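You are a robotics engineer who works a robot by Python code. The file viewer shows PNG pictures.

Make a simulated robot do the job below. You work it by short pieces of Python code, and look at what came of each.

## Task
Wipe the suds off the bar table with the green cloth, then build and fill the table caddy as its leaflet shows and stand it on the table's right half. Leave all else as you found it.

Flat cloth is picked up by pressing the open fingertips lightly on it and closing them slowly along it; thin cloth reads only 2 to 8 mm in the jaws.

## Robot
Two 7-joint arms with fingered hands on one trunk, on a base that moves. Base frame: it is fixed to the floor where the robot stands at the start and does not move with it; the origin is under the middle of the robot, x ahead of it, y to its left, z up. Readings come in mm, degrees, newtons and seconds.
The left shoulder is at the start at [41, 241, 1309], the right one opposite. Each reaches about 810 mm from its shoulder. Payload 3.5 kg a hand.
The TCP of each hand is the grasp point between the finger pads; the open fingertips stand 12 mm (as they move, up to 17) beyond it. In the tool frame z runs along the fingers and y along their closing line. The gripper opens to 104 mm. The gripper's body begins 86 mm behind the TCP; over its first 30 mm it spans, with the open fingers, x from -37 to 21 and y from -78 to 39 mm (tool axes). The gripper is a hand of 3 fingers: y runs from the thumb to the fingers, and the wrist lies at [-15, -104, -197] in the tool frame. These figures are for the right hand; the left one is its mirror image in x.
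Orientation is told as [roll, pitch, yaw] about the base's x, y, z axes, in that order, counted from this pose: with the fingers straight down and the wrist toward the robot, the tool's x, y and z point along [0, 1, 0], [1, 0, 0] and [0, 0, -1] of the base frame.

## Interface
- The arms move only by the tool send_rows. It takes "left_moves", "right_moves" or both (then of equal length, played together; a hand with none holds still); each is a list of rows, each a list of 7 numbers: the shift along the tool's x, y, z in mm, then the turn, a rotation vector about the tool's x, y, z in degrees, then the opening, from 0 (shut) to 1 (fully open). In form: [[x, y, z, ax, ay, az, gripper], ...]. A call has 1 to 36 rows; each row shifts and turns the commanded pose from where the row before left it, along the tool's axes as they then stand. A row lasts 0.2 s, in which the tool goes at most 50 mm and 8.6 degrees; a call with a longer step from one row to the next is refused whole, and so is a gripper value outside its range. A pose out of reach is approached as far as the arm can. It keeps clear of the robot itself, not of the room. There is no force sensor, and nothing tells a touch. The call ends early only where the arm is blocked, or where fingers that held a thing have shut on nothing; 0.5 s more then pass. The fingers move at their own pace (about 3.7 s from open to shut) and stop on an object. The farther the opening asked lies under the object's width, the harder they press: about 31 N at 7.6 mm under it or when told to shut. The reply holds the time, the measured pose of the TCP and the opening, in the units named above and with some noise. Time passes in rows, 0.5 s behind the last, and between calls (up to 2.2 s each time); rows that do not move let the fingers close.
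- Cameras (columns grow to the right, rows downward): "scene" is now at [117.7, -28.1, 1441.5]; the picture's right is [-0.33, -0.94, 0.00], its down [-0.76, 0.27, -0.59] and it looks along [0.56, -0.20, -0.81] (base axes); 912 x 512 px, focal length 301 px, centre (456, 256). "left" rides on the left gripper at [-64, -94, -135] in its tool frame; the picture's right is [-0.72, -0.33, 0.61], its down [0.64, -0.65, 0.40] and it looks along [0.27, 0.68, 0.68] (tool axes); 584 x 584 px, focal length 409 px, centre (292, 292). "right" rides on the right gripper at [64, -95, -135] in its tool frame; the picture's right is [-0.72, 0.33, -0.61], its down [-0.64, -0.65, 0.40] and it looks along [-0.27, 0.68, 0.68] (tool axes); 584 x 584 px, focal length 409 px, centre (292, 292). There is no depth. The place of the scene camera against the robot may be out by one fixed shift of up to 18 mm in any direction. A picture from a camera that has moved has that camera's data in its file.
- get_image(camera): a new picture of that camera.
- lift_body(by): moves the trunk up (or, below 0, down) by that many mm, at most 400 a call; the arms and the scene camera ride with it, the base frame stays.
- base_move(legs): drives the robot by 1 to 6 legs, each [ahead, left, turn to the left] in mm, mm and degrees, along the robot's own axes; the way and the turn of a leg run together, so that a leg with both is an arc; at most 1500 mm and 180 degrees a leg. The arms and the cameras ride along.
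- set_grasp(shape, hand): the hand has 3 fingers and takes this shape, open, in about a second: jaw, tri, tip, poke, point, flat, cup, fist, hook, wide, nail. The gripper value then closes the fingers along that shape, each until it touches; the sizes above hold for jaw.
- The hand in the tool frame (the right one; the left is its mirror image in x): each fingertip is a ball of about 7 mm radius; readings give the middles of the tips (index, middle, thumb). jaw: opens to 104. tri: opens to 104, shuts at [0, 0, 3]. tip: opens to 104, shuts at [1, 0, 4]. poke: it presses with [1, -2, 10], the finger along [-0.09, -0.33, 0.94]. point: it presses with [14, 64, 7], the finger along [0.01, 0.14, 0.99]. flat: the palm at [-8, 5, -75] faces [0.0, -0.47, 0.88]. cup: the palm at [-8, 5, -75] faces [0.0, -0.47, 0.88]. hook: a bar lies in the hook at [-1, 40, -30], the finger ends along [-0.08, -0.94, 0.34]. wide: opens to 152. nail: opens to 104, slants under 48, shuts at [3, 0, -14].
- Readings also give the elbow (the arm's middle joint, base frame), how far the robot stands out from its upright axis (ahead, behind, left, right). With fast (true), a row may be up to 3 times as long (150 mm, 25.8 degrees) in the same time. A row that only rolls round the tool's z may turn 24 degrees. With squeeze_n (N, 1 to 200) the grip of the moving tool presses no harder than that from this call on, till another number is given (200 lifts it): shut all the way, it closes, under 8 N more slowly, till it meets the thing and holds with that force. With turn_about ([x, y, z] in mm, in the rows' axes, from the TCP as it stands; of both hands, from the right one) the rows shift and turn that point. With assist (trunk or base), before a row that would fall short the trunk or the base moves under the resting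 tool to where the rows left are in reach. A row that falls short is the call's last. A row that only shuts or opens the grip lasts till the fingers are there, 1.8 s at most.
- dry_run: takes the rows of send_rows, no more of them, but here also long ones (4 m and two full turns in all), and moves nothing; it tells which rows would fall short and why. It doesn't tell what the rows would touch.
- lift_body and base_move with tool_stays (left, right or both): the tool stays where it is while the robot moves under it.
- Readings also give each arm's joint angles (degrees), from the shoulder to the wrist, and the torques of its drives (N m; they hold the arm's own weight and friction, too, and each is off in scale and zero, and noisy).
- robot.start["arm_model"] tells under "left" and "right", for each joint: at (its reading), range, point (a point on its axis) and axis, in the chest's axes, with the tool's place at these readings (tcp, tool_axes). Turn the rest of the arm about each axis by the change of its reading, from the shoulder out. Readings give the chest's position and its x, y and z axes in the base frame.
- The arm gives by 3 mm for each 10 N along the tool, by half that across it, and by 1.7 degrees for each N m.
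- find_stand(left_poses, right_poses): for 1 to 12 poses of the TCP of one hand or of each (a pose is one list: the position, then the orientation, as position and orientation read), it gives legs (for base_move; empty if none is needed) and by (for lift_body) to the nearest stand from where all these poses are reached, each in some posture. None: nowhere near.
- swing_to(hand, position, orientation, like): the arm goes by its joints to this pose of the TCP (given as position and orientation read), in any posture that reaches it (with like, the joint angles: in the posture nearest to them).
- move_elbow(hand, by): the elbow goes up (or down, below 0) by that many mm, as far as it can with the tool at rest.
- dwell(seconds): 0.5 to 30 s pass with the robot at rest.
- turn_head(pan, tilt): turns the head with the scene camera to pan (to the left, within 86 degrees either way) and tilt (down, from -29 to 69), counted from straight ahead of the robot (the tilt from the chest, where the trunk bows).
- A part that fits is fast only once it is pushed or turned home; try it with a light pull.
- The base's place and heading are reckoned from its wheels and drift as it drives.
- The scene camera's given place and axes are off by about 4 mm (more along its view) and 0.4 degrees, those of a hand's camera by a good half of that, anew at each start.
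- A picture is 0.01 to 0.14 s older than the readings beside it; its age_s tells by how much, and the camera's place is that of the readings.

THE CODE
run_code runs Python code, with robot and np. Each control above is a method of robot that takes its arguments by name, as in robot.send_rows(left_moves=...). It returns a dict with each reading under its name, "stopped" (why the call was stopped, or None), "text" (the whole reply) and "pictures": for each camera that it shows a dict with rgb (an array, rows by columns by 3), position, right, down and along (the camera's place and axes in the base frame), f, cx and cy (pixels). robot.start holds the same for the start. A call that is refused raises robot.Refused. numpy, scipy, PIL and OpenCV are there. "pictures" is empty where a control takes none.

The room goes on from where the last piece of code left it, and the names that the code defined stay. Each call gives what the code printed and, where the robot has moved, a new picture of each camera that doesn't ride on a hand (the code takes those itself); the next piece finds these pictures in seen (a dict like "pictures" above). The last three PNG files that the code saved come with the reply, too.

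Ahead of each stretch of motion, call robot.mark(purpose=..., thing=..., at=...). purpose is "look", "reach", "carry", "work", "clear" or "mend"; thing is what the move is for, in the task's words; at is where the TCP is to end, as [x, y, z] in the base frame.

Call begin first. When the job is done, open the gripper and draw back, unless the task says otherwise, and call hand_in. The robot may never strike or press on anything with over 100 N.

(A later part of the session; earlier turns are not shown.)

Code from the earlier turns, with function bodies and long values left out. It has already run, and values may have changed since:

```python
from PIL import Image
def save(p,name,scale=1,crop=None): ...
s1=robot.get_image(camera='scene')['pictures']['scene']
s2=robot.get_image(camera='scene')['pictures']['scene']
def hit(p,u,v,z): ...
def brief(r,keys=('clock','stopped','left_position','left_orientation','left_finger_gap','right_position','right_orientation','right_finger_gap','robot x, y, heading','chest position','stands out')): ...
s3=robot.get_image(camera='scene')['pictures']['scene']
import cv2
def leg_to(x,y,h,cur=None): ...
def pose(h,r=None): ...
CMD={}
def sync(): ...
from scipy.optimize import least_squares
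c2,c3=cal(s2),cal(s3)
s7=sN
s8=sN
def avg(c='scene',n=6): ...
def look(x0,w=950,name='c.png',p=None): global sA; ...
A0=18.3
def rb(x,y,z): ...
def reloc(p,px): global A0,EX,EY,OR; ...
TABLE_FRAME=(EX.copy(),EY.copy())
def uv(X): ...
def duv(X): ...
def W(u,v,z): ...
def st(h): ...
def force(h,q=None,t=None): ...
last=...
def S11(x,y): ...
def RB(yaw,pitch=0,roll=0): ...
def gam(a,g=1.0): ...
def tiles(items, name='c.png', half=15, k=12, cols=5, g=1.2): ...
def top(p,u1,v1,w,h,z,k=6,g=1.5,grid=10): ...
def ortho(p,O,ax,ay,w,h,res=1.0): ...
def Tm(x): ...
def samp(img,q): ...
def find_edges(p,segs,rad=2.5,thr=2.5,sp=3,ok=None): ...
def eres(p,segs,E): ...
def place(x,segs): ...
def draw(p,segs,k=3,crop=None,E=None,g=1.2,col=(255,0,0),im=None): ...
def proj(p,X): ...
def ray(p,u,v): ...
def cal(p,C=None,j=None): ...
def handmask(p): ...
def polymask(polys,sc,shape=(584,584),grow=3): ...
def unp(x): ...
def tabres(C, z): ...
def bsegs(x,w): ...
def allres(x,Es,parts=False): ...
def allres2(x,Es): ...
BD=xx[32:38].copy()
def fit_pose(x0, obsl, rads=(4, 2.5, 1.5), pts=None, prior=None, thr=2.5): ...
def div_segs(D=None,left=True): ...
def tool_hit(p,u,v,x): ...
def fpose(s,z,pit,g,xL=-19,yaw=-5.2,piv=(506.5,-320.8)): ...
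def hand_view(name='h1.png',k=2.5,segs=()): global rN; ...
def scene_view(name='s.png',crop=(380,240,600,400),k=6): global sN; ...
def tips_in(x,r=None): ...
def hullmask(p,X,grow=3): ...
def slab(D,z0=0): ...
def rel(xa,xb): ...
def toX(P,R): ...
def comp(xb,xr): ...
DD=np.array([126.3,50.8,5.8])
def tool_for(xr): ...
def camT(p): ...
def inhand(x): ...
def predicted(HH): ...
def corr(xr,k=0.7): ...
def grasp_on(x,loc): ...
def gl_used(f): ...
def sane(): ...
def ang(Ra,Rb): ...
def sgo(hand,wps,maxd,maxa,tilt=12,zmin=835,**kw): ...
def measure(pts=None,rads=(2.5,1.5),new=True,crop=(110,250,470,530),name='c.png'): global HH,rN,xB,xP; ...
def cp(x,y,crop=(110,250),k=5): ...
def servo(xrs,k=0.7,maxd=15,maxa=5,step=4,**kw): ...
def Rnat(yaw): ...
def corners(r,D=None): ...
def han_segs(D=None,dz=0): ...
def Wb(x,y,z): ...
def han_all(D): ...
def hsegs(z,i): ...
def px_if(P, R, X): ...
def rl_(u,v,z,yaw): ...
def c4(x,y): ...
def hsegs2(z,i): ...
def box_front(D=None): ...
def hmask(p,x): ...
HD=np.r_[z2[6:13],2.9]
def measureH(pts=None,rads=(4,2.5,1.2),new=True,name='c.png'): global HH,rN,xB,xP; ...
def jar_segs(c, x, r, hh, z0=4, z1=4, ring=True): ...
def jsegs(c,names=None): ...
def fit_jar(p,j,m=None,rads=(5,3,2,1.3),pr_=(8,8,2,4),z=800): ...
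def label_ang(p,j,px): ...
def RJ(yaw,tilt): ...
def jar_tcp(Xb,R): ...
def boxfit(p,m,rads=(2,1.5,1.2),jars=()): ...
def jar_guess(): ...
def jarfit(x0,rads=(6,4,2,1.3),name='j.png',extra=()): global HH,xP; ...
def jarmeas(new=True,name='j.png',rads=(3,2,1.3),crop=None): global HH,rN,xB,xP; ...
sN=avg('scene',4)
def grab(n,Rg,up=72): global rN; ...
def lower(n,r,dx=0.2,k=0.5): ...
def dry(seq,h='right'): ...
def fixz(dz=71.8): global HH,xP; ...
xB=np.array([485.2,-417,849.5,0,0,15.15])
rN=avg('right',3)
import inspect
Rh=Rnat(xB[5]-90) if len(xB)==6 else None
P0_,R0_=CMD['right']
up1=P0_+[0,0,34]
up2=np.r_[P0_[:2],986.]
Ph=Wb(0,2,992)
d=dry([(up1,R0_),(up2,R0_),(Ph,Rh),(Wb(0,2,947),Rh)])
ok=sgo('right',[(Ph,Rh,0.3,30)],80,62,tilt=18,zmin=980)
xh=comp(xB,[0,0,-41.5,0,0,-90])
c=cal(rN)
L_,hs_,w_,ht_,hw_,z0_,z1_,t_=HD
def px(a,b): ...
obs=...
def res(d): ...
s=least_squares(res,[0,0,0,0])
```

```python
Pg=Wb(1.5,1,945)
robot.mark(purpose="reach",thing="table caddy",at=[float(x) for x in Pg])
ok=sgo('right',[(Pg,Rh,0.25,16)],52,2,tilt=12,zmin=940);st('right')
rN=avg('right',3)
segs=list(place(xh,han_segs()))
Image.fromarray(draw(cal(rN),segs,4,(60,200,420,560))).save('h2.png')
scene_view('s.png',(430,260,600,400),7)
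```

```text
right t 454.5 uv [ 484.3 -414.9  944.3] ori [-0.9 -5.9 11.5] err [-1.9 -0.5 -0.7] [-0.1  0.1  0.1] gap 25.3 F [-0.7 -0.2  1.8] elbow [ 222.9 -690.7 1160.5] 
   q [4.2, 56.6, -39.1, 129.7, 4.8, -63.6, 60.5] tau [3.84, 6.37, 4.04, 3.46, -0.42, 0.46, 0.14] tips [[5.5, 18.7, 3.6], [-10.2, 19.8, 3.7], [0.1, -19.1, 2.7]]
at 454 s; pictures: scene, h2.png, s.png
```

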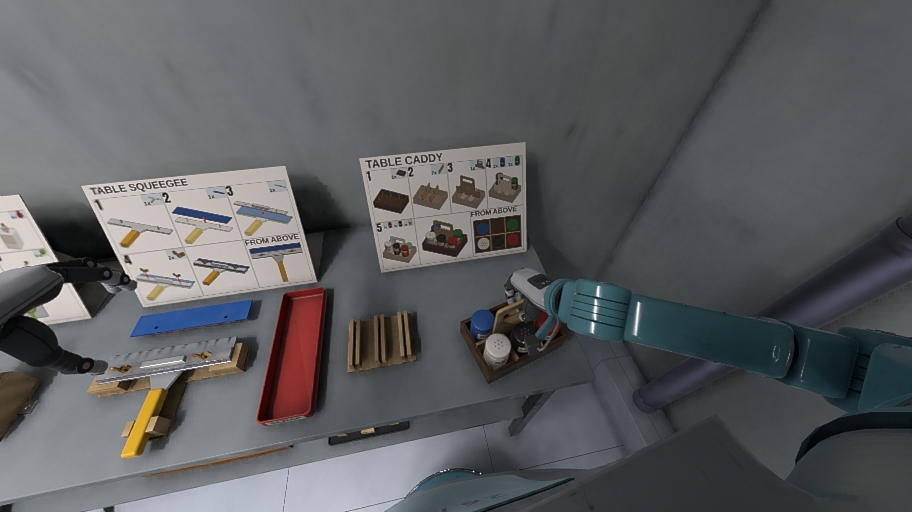

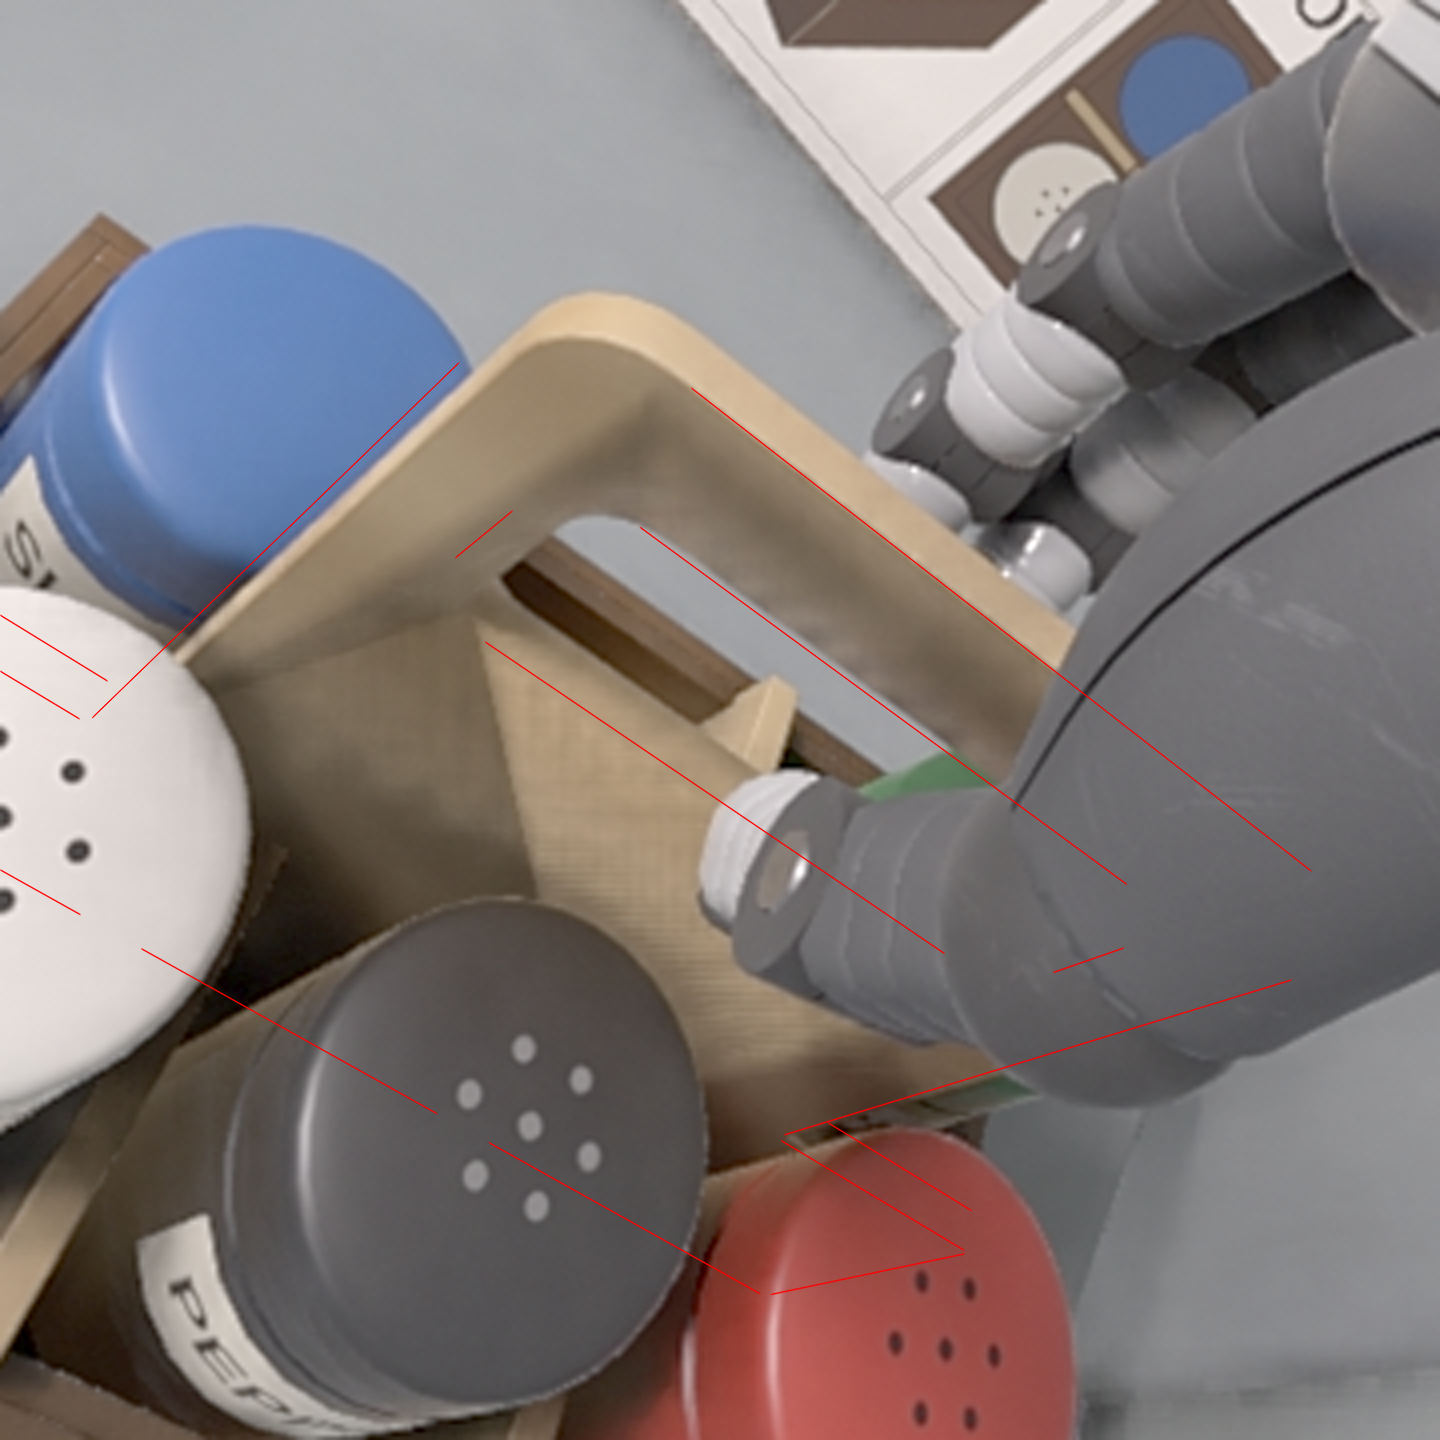

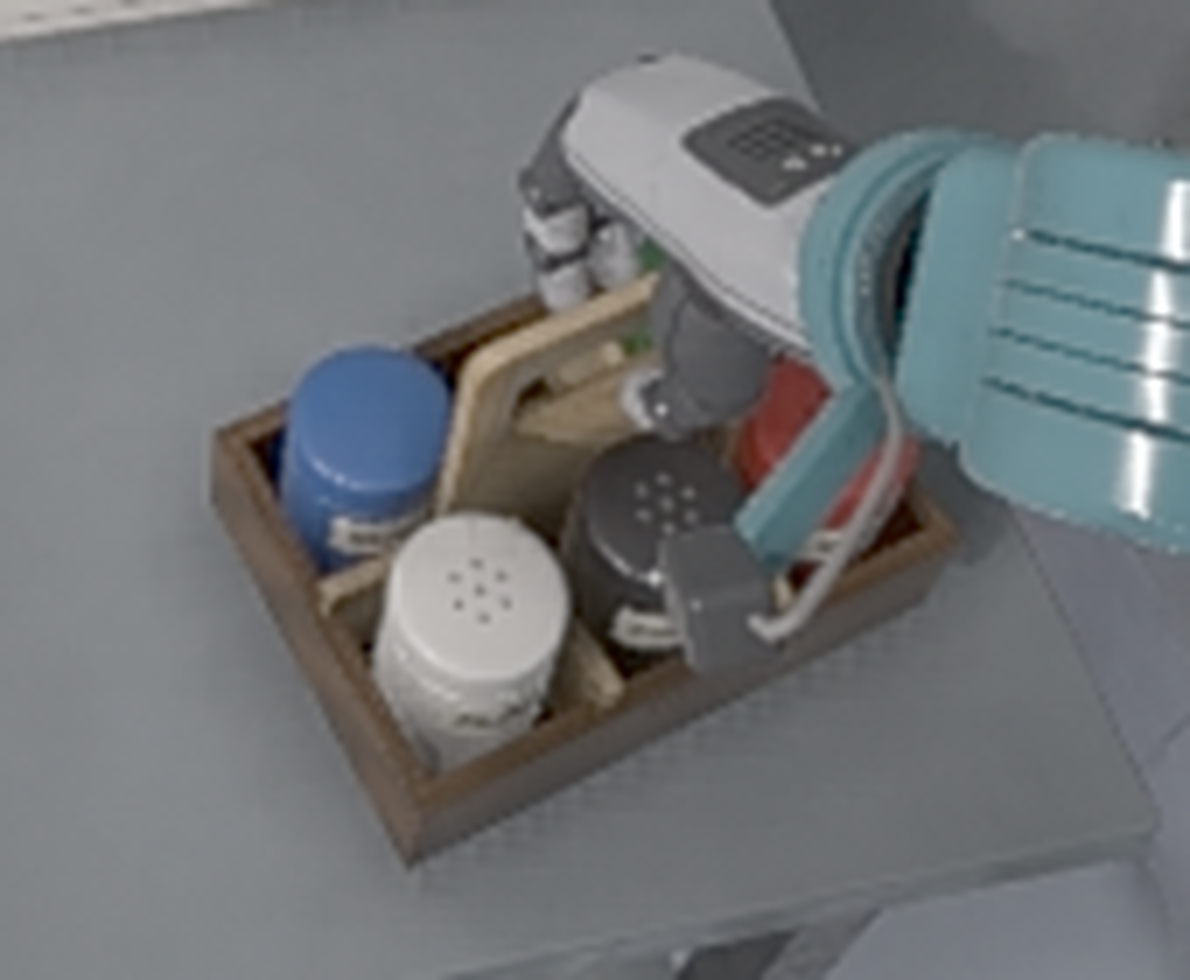

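```python
F_free=np.mean([force('right')],axis=0)
ok=sgo('right',[(Pg,Rh,0.0)],6,2,tilt=12,zmin=940,squeeze_n=31);st('right')
print(last['text'][:900])
rN=avg('right',3)
Image.fromarray(draw(cal(rN),segs,4,(60,200,420,560))).save('h2.png')
```

```text
right t 456.7 uv [ 486.  -415.8  943.8] ori [-0.9 -5.9 11.5] err [-0.2 -1.4 -1.2] [-0.1  0.1  0.1] gap 0.1 F [-1.5 -0.1 -5. ] elbow [ 222.9 -690.7 1160.5] 
   q [4.2, 56.7, -39.0, 129.6, 4.9, -63.4, 60.5] tau [6.92, 6.91, 5.97, 5.03, -1.11, 0.97, 0.08] tips [[6.3, 2.1, 3.6], [-12.2, -1.5, 2.5], [-0.9, -3.7, 1.9]]
clock: 456.7
left_position: [425.2, 171.9, 1140.5]
left_orientation: [0.0, -14.8, 14.6]
left_finger_gap: 82.0
left_shape: jaw
left_fingertips: [[-5.4, 47.2, 4.3], [11.3, 47.6, 4.2], [1.5, -50.0, 3.0]]
left_joint angles: [7.2, 64.9, -2.1, 138.1, 44.1, -67.9, 37.5]
left_joint torques: [6.19, 7.31, 5.69, 1.48, -0.36, 0.66, 0.02]
left_elbow: [19.2, 224.7, 1214.0]
right_position: [607.0, -354.8, 943.8]
right_orientation: [-0.9, -5.9, 26.5]
right_finger_gap: 0.1
right_shape: jaw
right_fingertips: [[6.3, 2.1, 3.6], [-12.2, -1.5, 2.5], [-0.9, -3.7, 1.9]]
right_joint angles: [4.2, 56.7, -39.0, 129.6, 4.9, -63.4, 60.5]
right_joint torques: [6.92, 6.91, 5.97, 5.03, -1.11, 0.97, 0.08]
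right_elbow: [424.1, -688.5, 1160.5]
right joints allow a turn about the tool's z of: [90.0, -270.0]
trunk travel left (down, up): [-436.0, 318.0]
robot x, y, heading: [166.2, -274.5, 24.7]
stands out: [488.0, 240.0, 5
at 457 s; pictures: scene, h2.png
```

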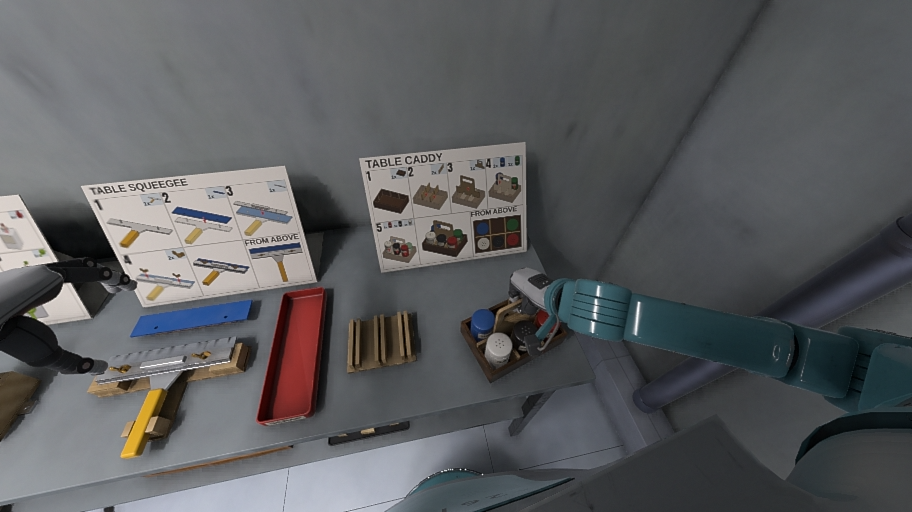

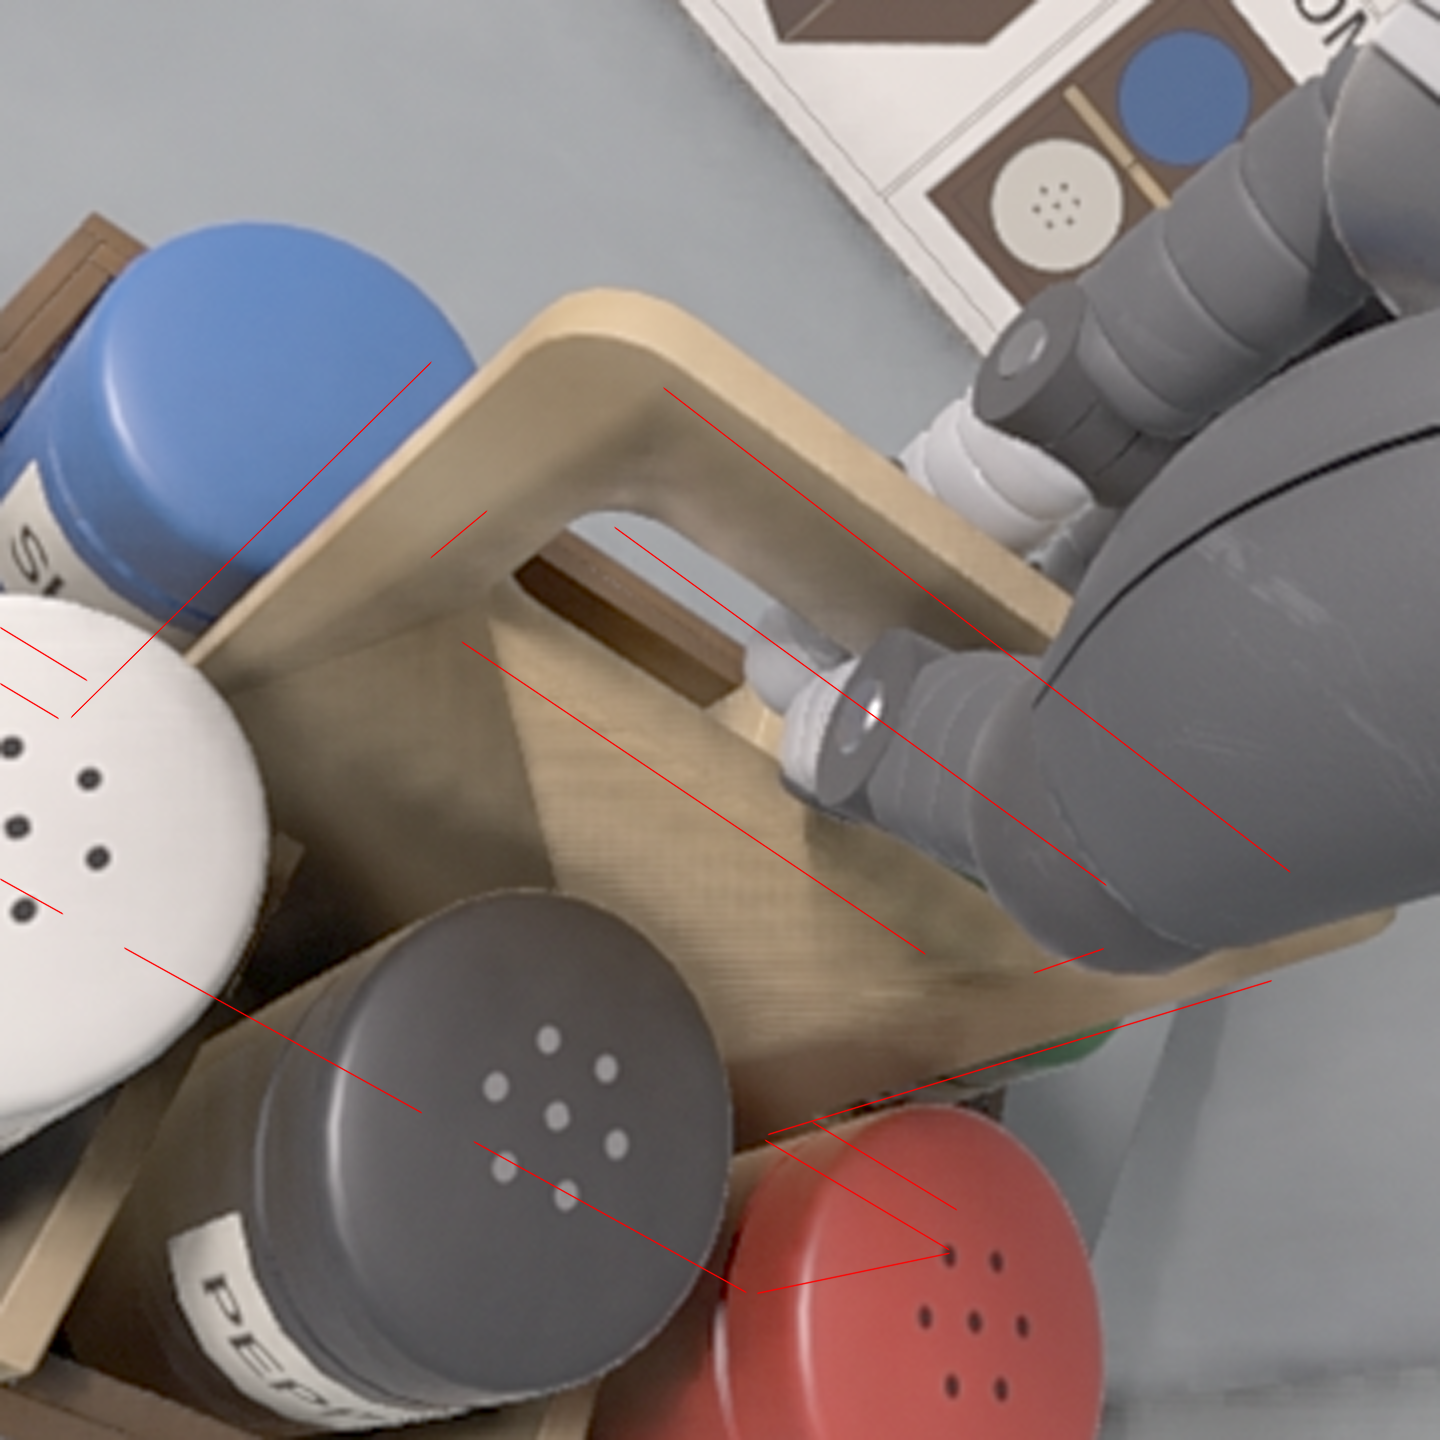

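```python
robot.mark(purpose="carry",thing="table caddy",at=[float(x) for x in Pg+[0,0,18]])
rA=rN
ok=sgo('right',[(Pg+[0,0,6],Rh,0.0,3),(Pg+[0,0,18],Rh,0.0,6)],25,2,tilt=12,zmin=940);st('right')
rN=avg('right',3)
Image.fromarray(draw(cal(rN),[],2)).save('h2.png')
scene_view('s.png',(430,260,600,400),7)
print(last['text'][850:])
```

```text
right t 458.7 uv [ 486.1 -415.4  961.7] ori [-0.9 -5.9 11.5] err [-0.1 -1.  -1.3] [-0.1  0.1  0.1] gap 0.1 F [-2.5 -1.  -4.2] elbow [ 222.4 -691.8 1170.6] 
   q [5.4, 57.9, -37.9, 132.3, 7.5, -66.0, 59.9] tau [6.47, 5.73, 6.21, 5.15, -1.28, 1.08, 0.2] tips [[5.7, 2.7, 4.7], [-10.8, -0.9, 2.5], [-3.2, -1.4, 0.9]]
166.2, -274.5, 24.7]
stands out: [488.0, 240.0, 590.0, 561.0]
chest position: [178.4, -269.0, 1341.6]
chest axes: [[0.9093, 0.4136, -0.045], [-0.414, 0.9103, 0.0003], [0.0411, 0.0184, 0.999]]
head pan, tilt: [-19.9, 50.0]
at 459 s; pictures: scene, h2.png, s.png
```

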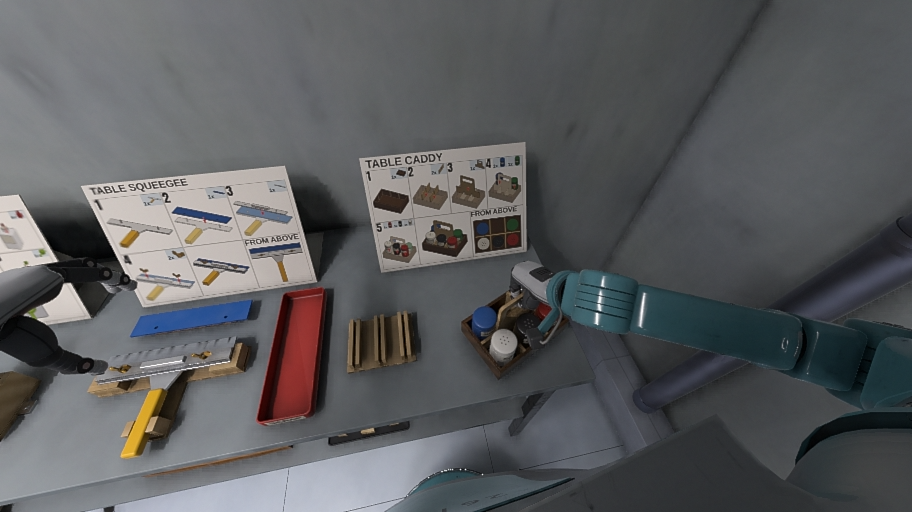

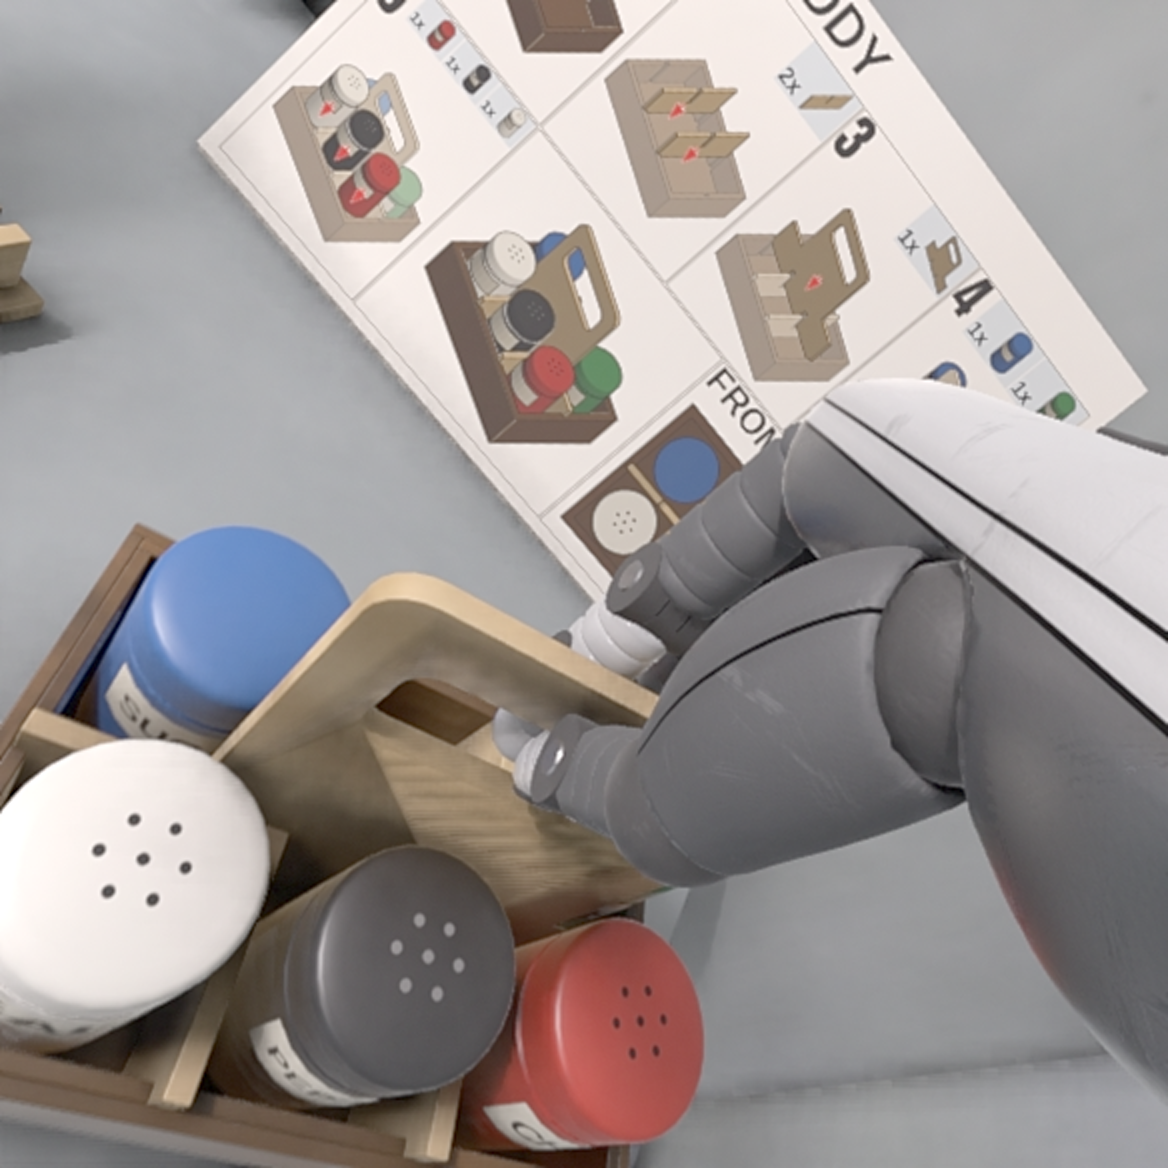

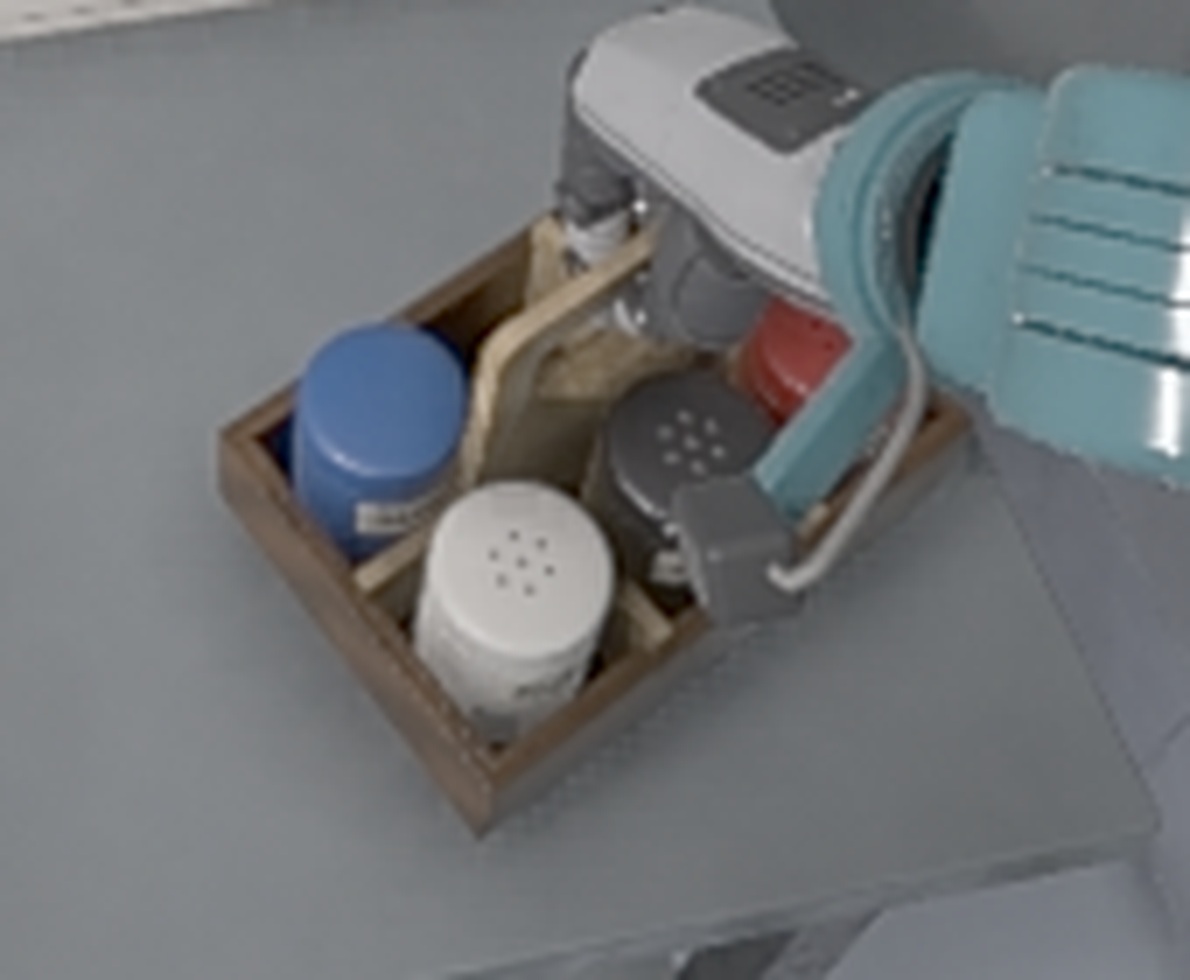

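```python
rB=rN; sB=sN
rN=avg('right',3); sN=avg('scene',4)
def shift(a,b,box):
    x0,y0,x1,y1=box
    g=lambda p:np.float32(p['rgb'])[y0:y1,x0:x1].mean(2)
    w=cv2.createHanningWindow((x1-x0,y1-y0),cv2.CV_32F)
    return np.round(cv2.phaseCorrelate(g(a)-g(a).mean(),g(b)-g(b).mean(),w)[0],2)
for bx in ((30,390,110,470),(175,440,255,520),(280,470,360,550),(40,240,120,320)): print(shift(rB,rN,bx))
cs=cal(sN);cr=cal(rN)
def sp(a,b): return np.array([430+a/7,260+b/7])
ox,oy=67.5,97.4
pts=[(cs,(ox,oy,0),sp(220,432)),(cs,(-ox,oy,0),sp(492,790)),(cs,(-ox,-oy,0),sp(972,421)),(cs,(-ox,oy,-49.5),sp(480,835)),(cr,(ox,oy,0),np.array([137,524])/2),
     (cr,(-63,30.8,9.3),np.array([172,1105])/2),(cr,(-63,-30.8,9.3),np.array([434,1158])/2),(cr,(0,93,9.7),np.array([27,717])/2)]
def res(x):
    P,R=Tm(x);r=[proj(c,P+R@np.array(X,float))-u for c,X,u in pts]
    T=R.T@(pose('right')[0]-P)
    return np.r_[np.concatenate(r),(T[0])/2,(T[2]-97)/2]
s=least_squares(res,np.array(xB)+[0,0,18,0,0,11]);xC=s.x;print(xC.round(1),s.fun.round(1))
P,R=Tm(xC);print('tcp in box',(R.T@(pose('right')[0]-P)).round(1))
Image.fromarray(draw(cr,list(place(xC,box_front()))+list(place(comp(xC,[0,0,-41.5,0,0,-90]),han_segs())),3,(0,220,400,584))).save('h2.png')
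```

```text
[ 0.4 -2.8]
[-0.7 -2. ]
[-1.1 -1.4]
[ 1.1 -3.2]
[ 495.4 -422.1  869.6   -3.3   -1.7   24.1] [ 0.1 -1.2  0.1 -0.9  0.5 -0.4 -0.2 -0.5 -0.2 -0.3  1.  -1.  -1.4  0.8
 -0.5  1.2 -1.5 -2.2]
tcp in box [-3.   4.6 92.7]
at 460 s; pictures: h2.png
```

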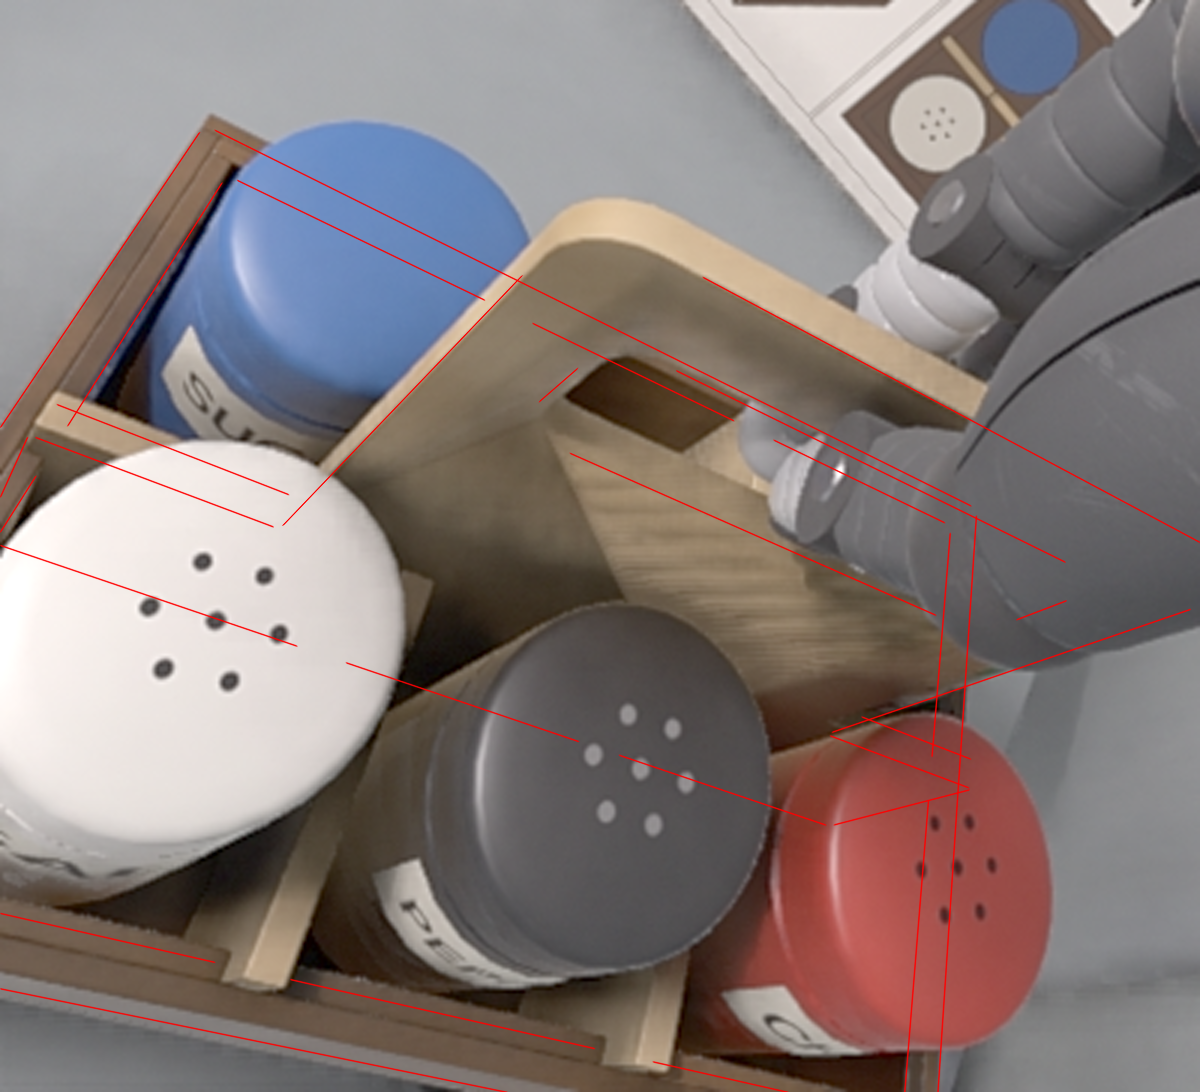

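```python
rC=rN
rN=avg('right',3)
for bx in ((30,390,110,470),(175,440,255,520),(280,470,360,550),(40,240,120,320),(170,270,234,334)): print(shift(rB,rN,bx),shift(rC,rN,bx))
r=robot.get_image(camera='right');print(r['text'][:1200])
```

```text
[ 0.4 -2.8] [0. 0.]
[-0.7 -2. ] [0. 0.]
[-1.1 -1.4] [-0.1  0. ]
[ 1.1 -3.2] [-0. -0.]
[ 0.5 -0.1] [-0. -0.]
taken
at 460 s; pictures: none, as the robot has not moved
```

```python
out=[]
for k,v in list(globals().items()):
    if isinstance(v,dict) and 'rgb' in v and 'position' in v and v['rgb'].shape[1]==912:
        out.append((k,np.round(v['position']).tolist(),np.round(v['along'],2).tolist()))
for o in out: print(o)
print(TABLE_FRAME, OR)
```

```text
('p', [-1249.0, -764.0, 1601.0], [0.21, -0.64, -0.74])
('s0', [118.0, -28.0, 1442.0], [0.56, -0.2, -0.8])
('s1', [65.0, 104.0, 1482.0], [0.22, 0.84, -0.5])
('s2', [45.0, -107.0, 1482.0], [0.06, -0.86, -0.5])
('s3', [-221.0, -36.0, 1632.0], [-0.8, -0.34, -0.5])
('s4', [-1249.0, -764.0, 1601.0], [0.21, -0.64, -0.74])
('s5', [-1249.0, -764.0, 1601.0], [0.21, -0.63, -0.74])
('s6', [-1244.0, -779.0, 1480.0], [0.21, -0.64, -0.74])
('sN', [282.0, -255.0, 1479.0], [0.64, 0.05, -0.77])
('c2', [47.0, -110.0, 1471.0], [0.06, -0.87, -0.5])
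('c3', [-224.0, -38.0, 1622.0], [-0.8, -0.34, -0.5])
('s7', [-1556.0, -853.0, 1481.0], [-0.1, -0.66, -0.74])
('s8', [-2103.0, -990.0, 1481.0], [-0.1, -0.66, -0.74])
('sA', [-1212.0, -766.0, 1482.0], [0.22, -0.63, -0.74])
('cs0', [120.0, -30.0, 1430.0], [0.56, -0.19, -0.8])
('c5', [-1250.0, -767.0, 1590.0], [0.22, -0.64, -0.74])
('s10', [65.0, -246.0, 1479.0], [0.64, 0.05, -0.77])
('s11', [280.0, -255.0, 1479.0], [0.64, 0.05, -0.77])
('s12', [281.0, -255.0, 1479.0], [0.64, 0.05, -0.77])
('s13', [281.0, -256.0, 1479.0], [0.64, 0.05, -0.77])
('s17', [281.0, -255.0, 1478.0], [0.64, 0.05, -0.77])
('s18', [281.0, -255.0, 1478.0], [0.64, 0.05, -0.77])
('sH1', [281.0, -255.0, 1478.0], [0.64, 0.05, -0.77])
('sB', [282.0, -255.0, 1479.0], [0.64, 0.05, -0.77])
('cs', [289.0, -256.0, 1468.0], [0.64, 0.05, -0.76])
(array([0.9, 0.3, 0. ]), array([-0.3,  0.9,  0. ])) [ 29.9 -79.1   0. ]
at 460 s; pictures: none, as the robot has not moved
```

```python
u8=lambda p:np.uint8(np.clip(p['rgb'],0,255))
im=np.vstack([np.hstack([u8(s2),u8(s3)]),np.hstack([u8(sA),u8(s7)]),np.hstack([u8(s8),u8(s1)])])
Image.fromarray(im).save('old.png')
for n in ('s2','s3','sA','s7','s8','s10'):
    p_=globals()[n];print(n,p_.get('state',{}).get('robot x, y, heading'),p_.get('state',{}).get('stands out'),p_.get('state',{}).get('head pan, tilt'))
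```

```text
s2 [-0.9, 2.4, -0.2] None None
s3 [0, 0, -71.5] None None
sA [-1241.1, -651.7, -98.8] [483.0, 240.0, 604.0, 562.0] [28.0, 48.0]
s7 [-1538.4, -732.4, -98.4] [551.0, 240.0, 605.0, 564.0] [0.0, 48.0]
s8 [-2080.3, -869.9, -98.2] [482.0, 240.0, 644.0, 564.0] [0.0, 48.0]
s10 [-53.4, -263.7, 24.2] [488.0, 240.0, 590.0, 562.0] [-19.9, 50.0]
at 460 s; pictures: old.png
```

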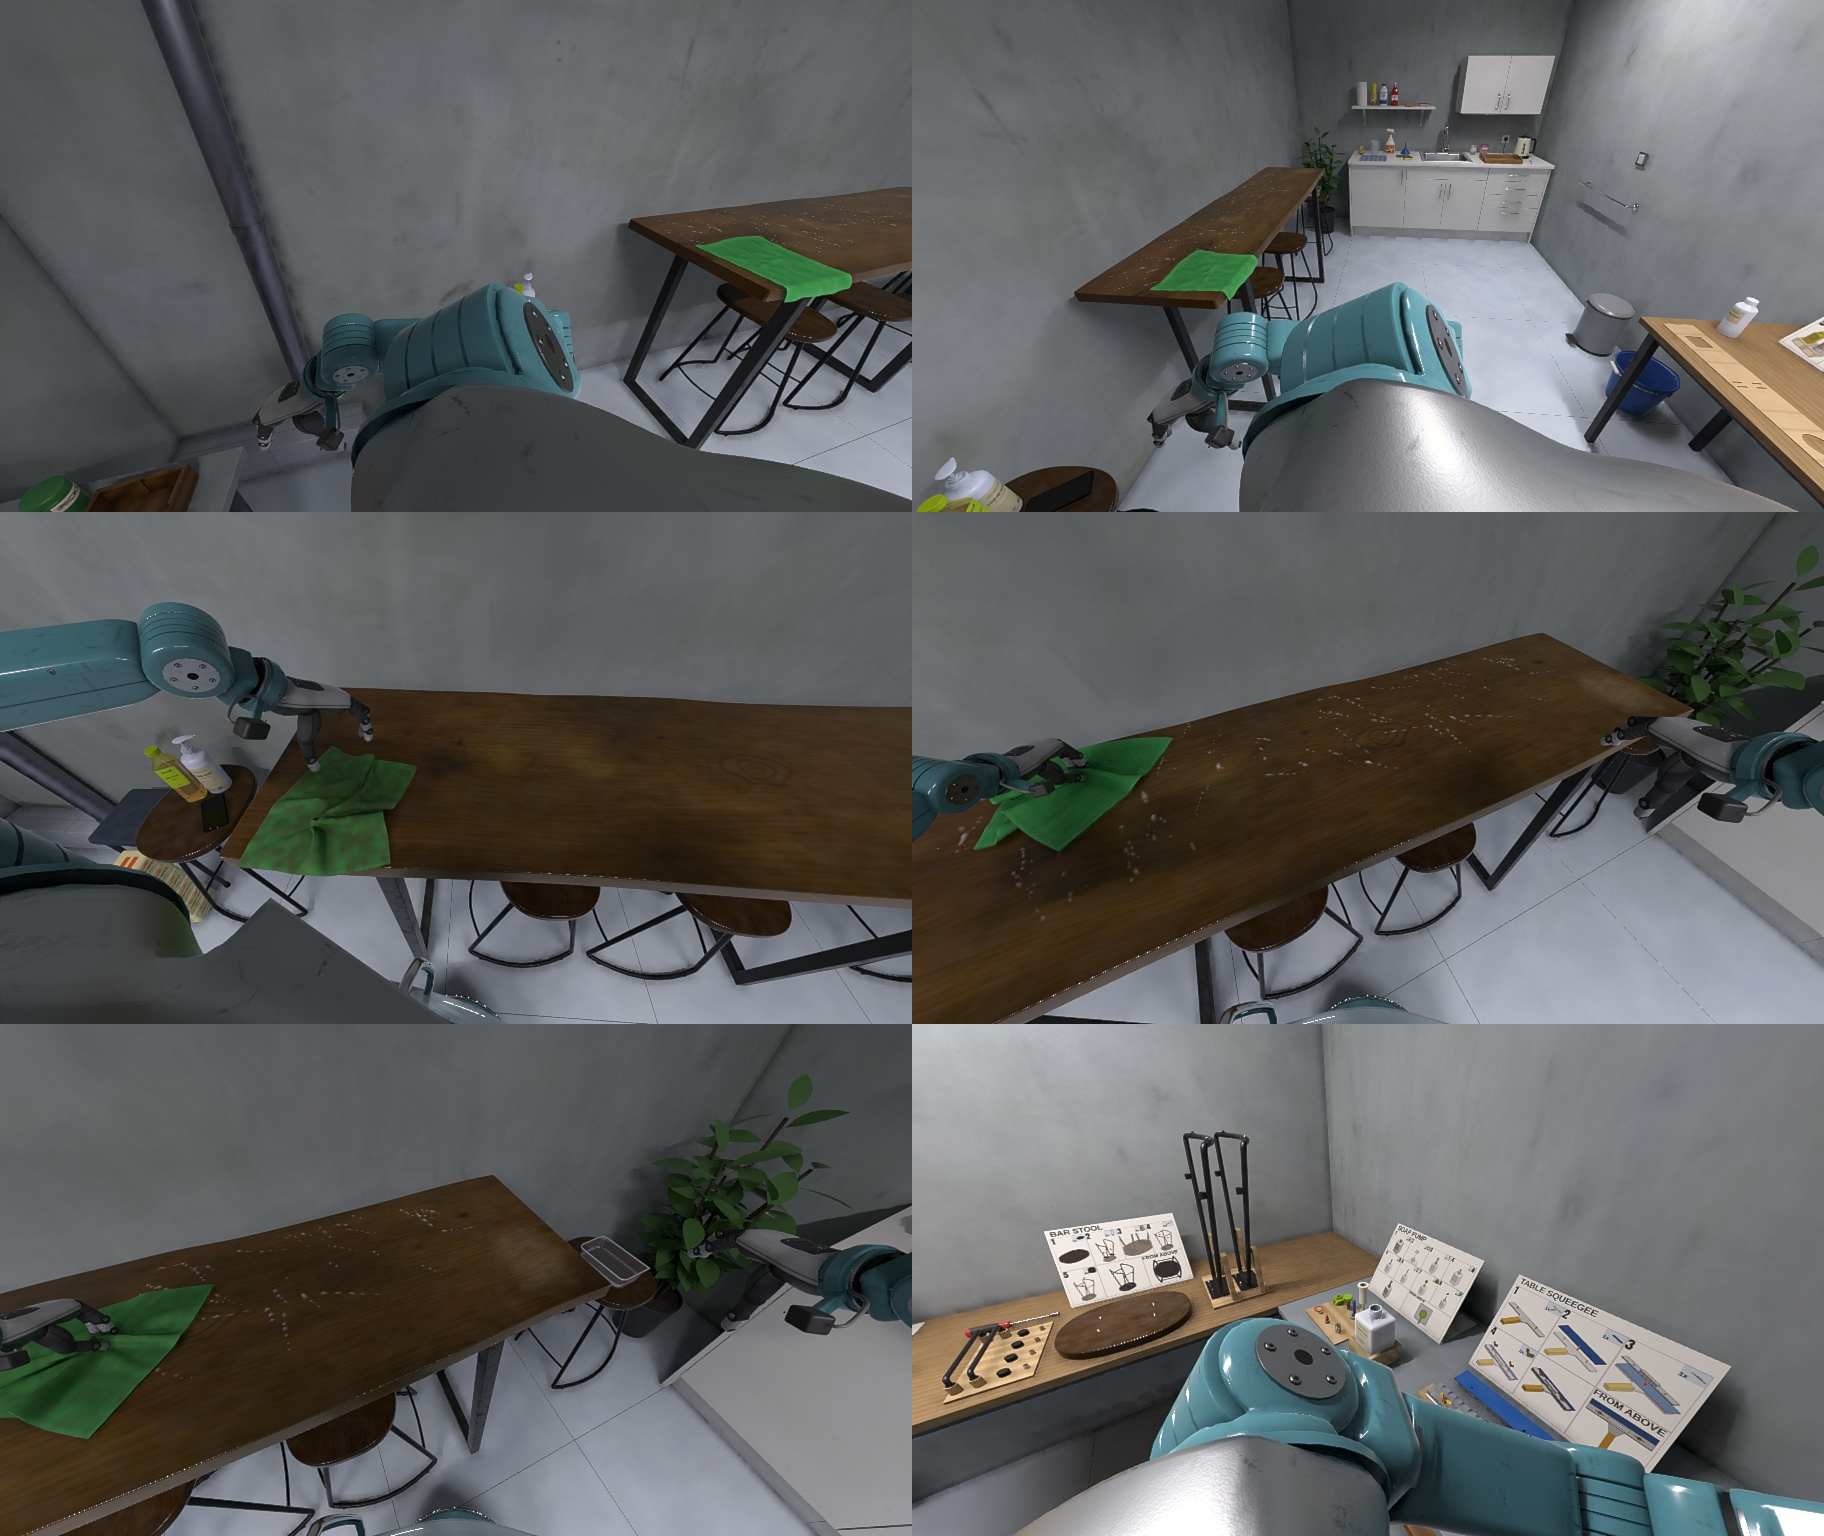

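```python
tEX,tEY=TABLE_FRAME
ouv=lambda X:np.round([X@tEX,X@tEY,X[2]])
for n,p_,pp in (('s2',c2,[(631,220),(775,292),(910,263),(910,188)]),('s3',c3,[(163,293),(318,297),(412,170),(355,168)])):
    print(n,[ouv(hit(p_,a,b,1002)).tolist() for a,b in pp])
bx,by,bh=last['robot x, y, heading'];print(uv(np.array([bx,by,0])),bh-A0)
w1=W(-950,-70,0);w2=W(-2060,-200,0)
l1=leg_to(w1[0],w1[1],A0-45);l2=leg_to(w2[0],w2[1],A0-90,cur=[w1[0],w1[1],A0-45]);print(w1,w2,l1,l2)
def trace(cur,leg,n=8):
    x,y,h=cur;o=[]
    for i in range(n*20):
        a=np.radians(h+leg[2]/(n*40));x+=(leg[0]*np.cos(a)-leg[1]*np.sin(a))/(n*20);y+=(leg[0]*np.sin(a)+leg[1]*np.cos(a))/(n*20);h+=leg[2]/(n*20)
        if i%20==19:o.append(np.round([*uv(np.array([x,y,0]))[:2],h-A0]).tolist())
    return o,(x,y,h)
o,cu=trace((bx,by,bh),l1);print(o);print(trace(cu,l2)[0])
```

```text
s2 [[-935.0, -1026.0, 1002.0], [-949.0, -531.0, 1002.0], [-1511.0, -541.0, 1002.0], [-2659.0, -1035.0, 1002.0]]
s3 [[-964.0, -1032.0, 1002.0], [-987.0, -494.0, 1002.0], [-2698.0, -542.0, 1002.0], [-2723.0, -1037.0, 1002.0]]
[  81.  -224.1    0. ] 9.692629447850452
[-869.6 -392.7    0. ] [-1908.   -805.7     0. ] [-1069.3329832867155, -172.32677998737515, -54.69262944785045] [-312.6482523196764, -1103.3968689758913, -45.0]
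[[-49.0, -260.0, 3.0], [-183.0, -280.0, -4.0], [-318.0, -284.0, -11.0], [-453.0, -272.0, -18.0], [-586.0, -245.0, -24.0], [-714.0, -201.0, -31.0], [-836.0, -143.0, -38.0], [-950.0, -70.0, -45.0]]
[[-1078.0, -134.0, -51.0], [-1212.0, -184.0, -56.0], [-1351.0, -222.0, -62.0], [-1492.0, -245.0, -67.0], [-1635.0, -255.0, -73.0], [-1778.0, -251.0, -79.0], [-1920.0, -232.0, -84.0], [-2060.0, -200.0, -90.0]]
at 460 s; pictures: none, as the robot has not moved
```

```python
goal=W(-2300,-760,1150)
robot.mark(purpose="carry",thing="table caddy",at=[float(x) for x in goal])
rD=rN
last=robot.lift_body(by=235);sync();brief(last);st('right')
rN=avg('right',3)
BX=((30,390,110,470),(175,440,255,520),(280,470,360,550),(40,240,120,320),(170,270,234,334))
print([shift(rD,rN,b).tolist() for b in BX])
Image.fromarray(draw(cal(rN),[],2)).save('h2.png')
```

```text
clock 463.2
stopped None
left_position [424.7, 170.8, 1374.3]
left_orientation [0.0, -14.8, 14.6]
left_finger_gap 82.0
right_position [607.0, -355.2, 1196.7]
right_orientation [-0.8, -5.9, 26.5]
right_finger_gap 0.1
robot x, y, heading [166.2, -274.5, 24.7]
chest position [164.5, -274.3, 1577.2]
stands out [488.0, 240.0, 587.0, 526.0]
right t 463.2 uv [ 485.9 -416.2 1196.7] ori [-0.8 -5.9 11.5] err [0. 0. 0.] [0. 0. 0.] gap 0.1 F [-1.6 -0.4 -5.8] elbow [ 181.2 -660.2 1357.7] 
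   q [-4.4, 46.0, -23.4, 129.8, 10.0, -68.0, 44.1] tau [7.42, 5.94, 5.6, 5.86, -0.91, 1.39, 0.2] tips [[5.7, 2.7, 4.7], [-10.8, -0.9, 2.5], [-1.6, -1.9, 0.8]]
[[-0.2, 2.77], [0.9, 2.75], [1.92, 2.88], [-0.75, 4.01], [-0.06, -0.93]]
at 463 s; pictures: scene, h2.png
```

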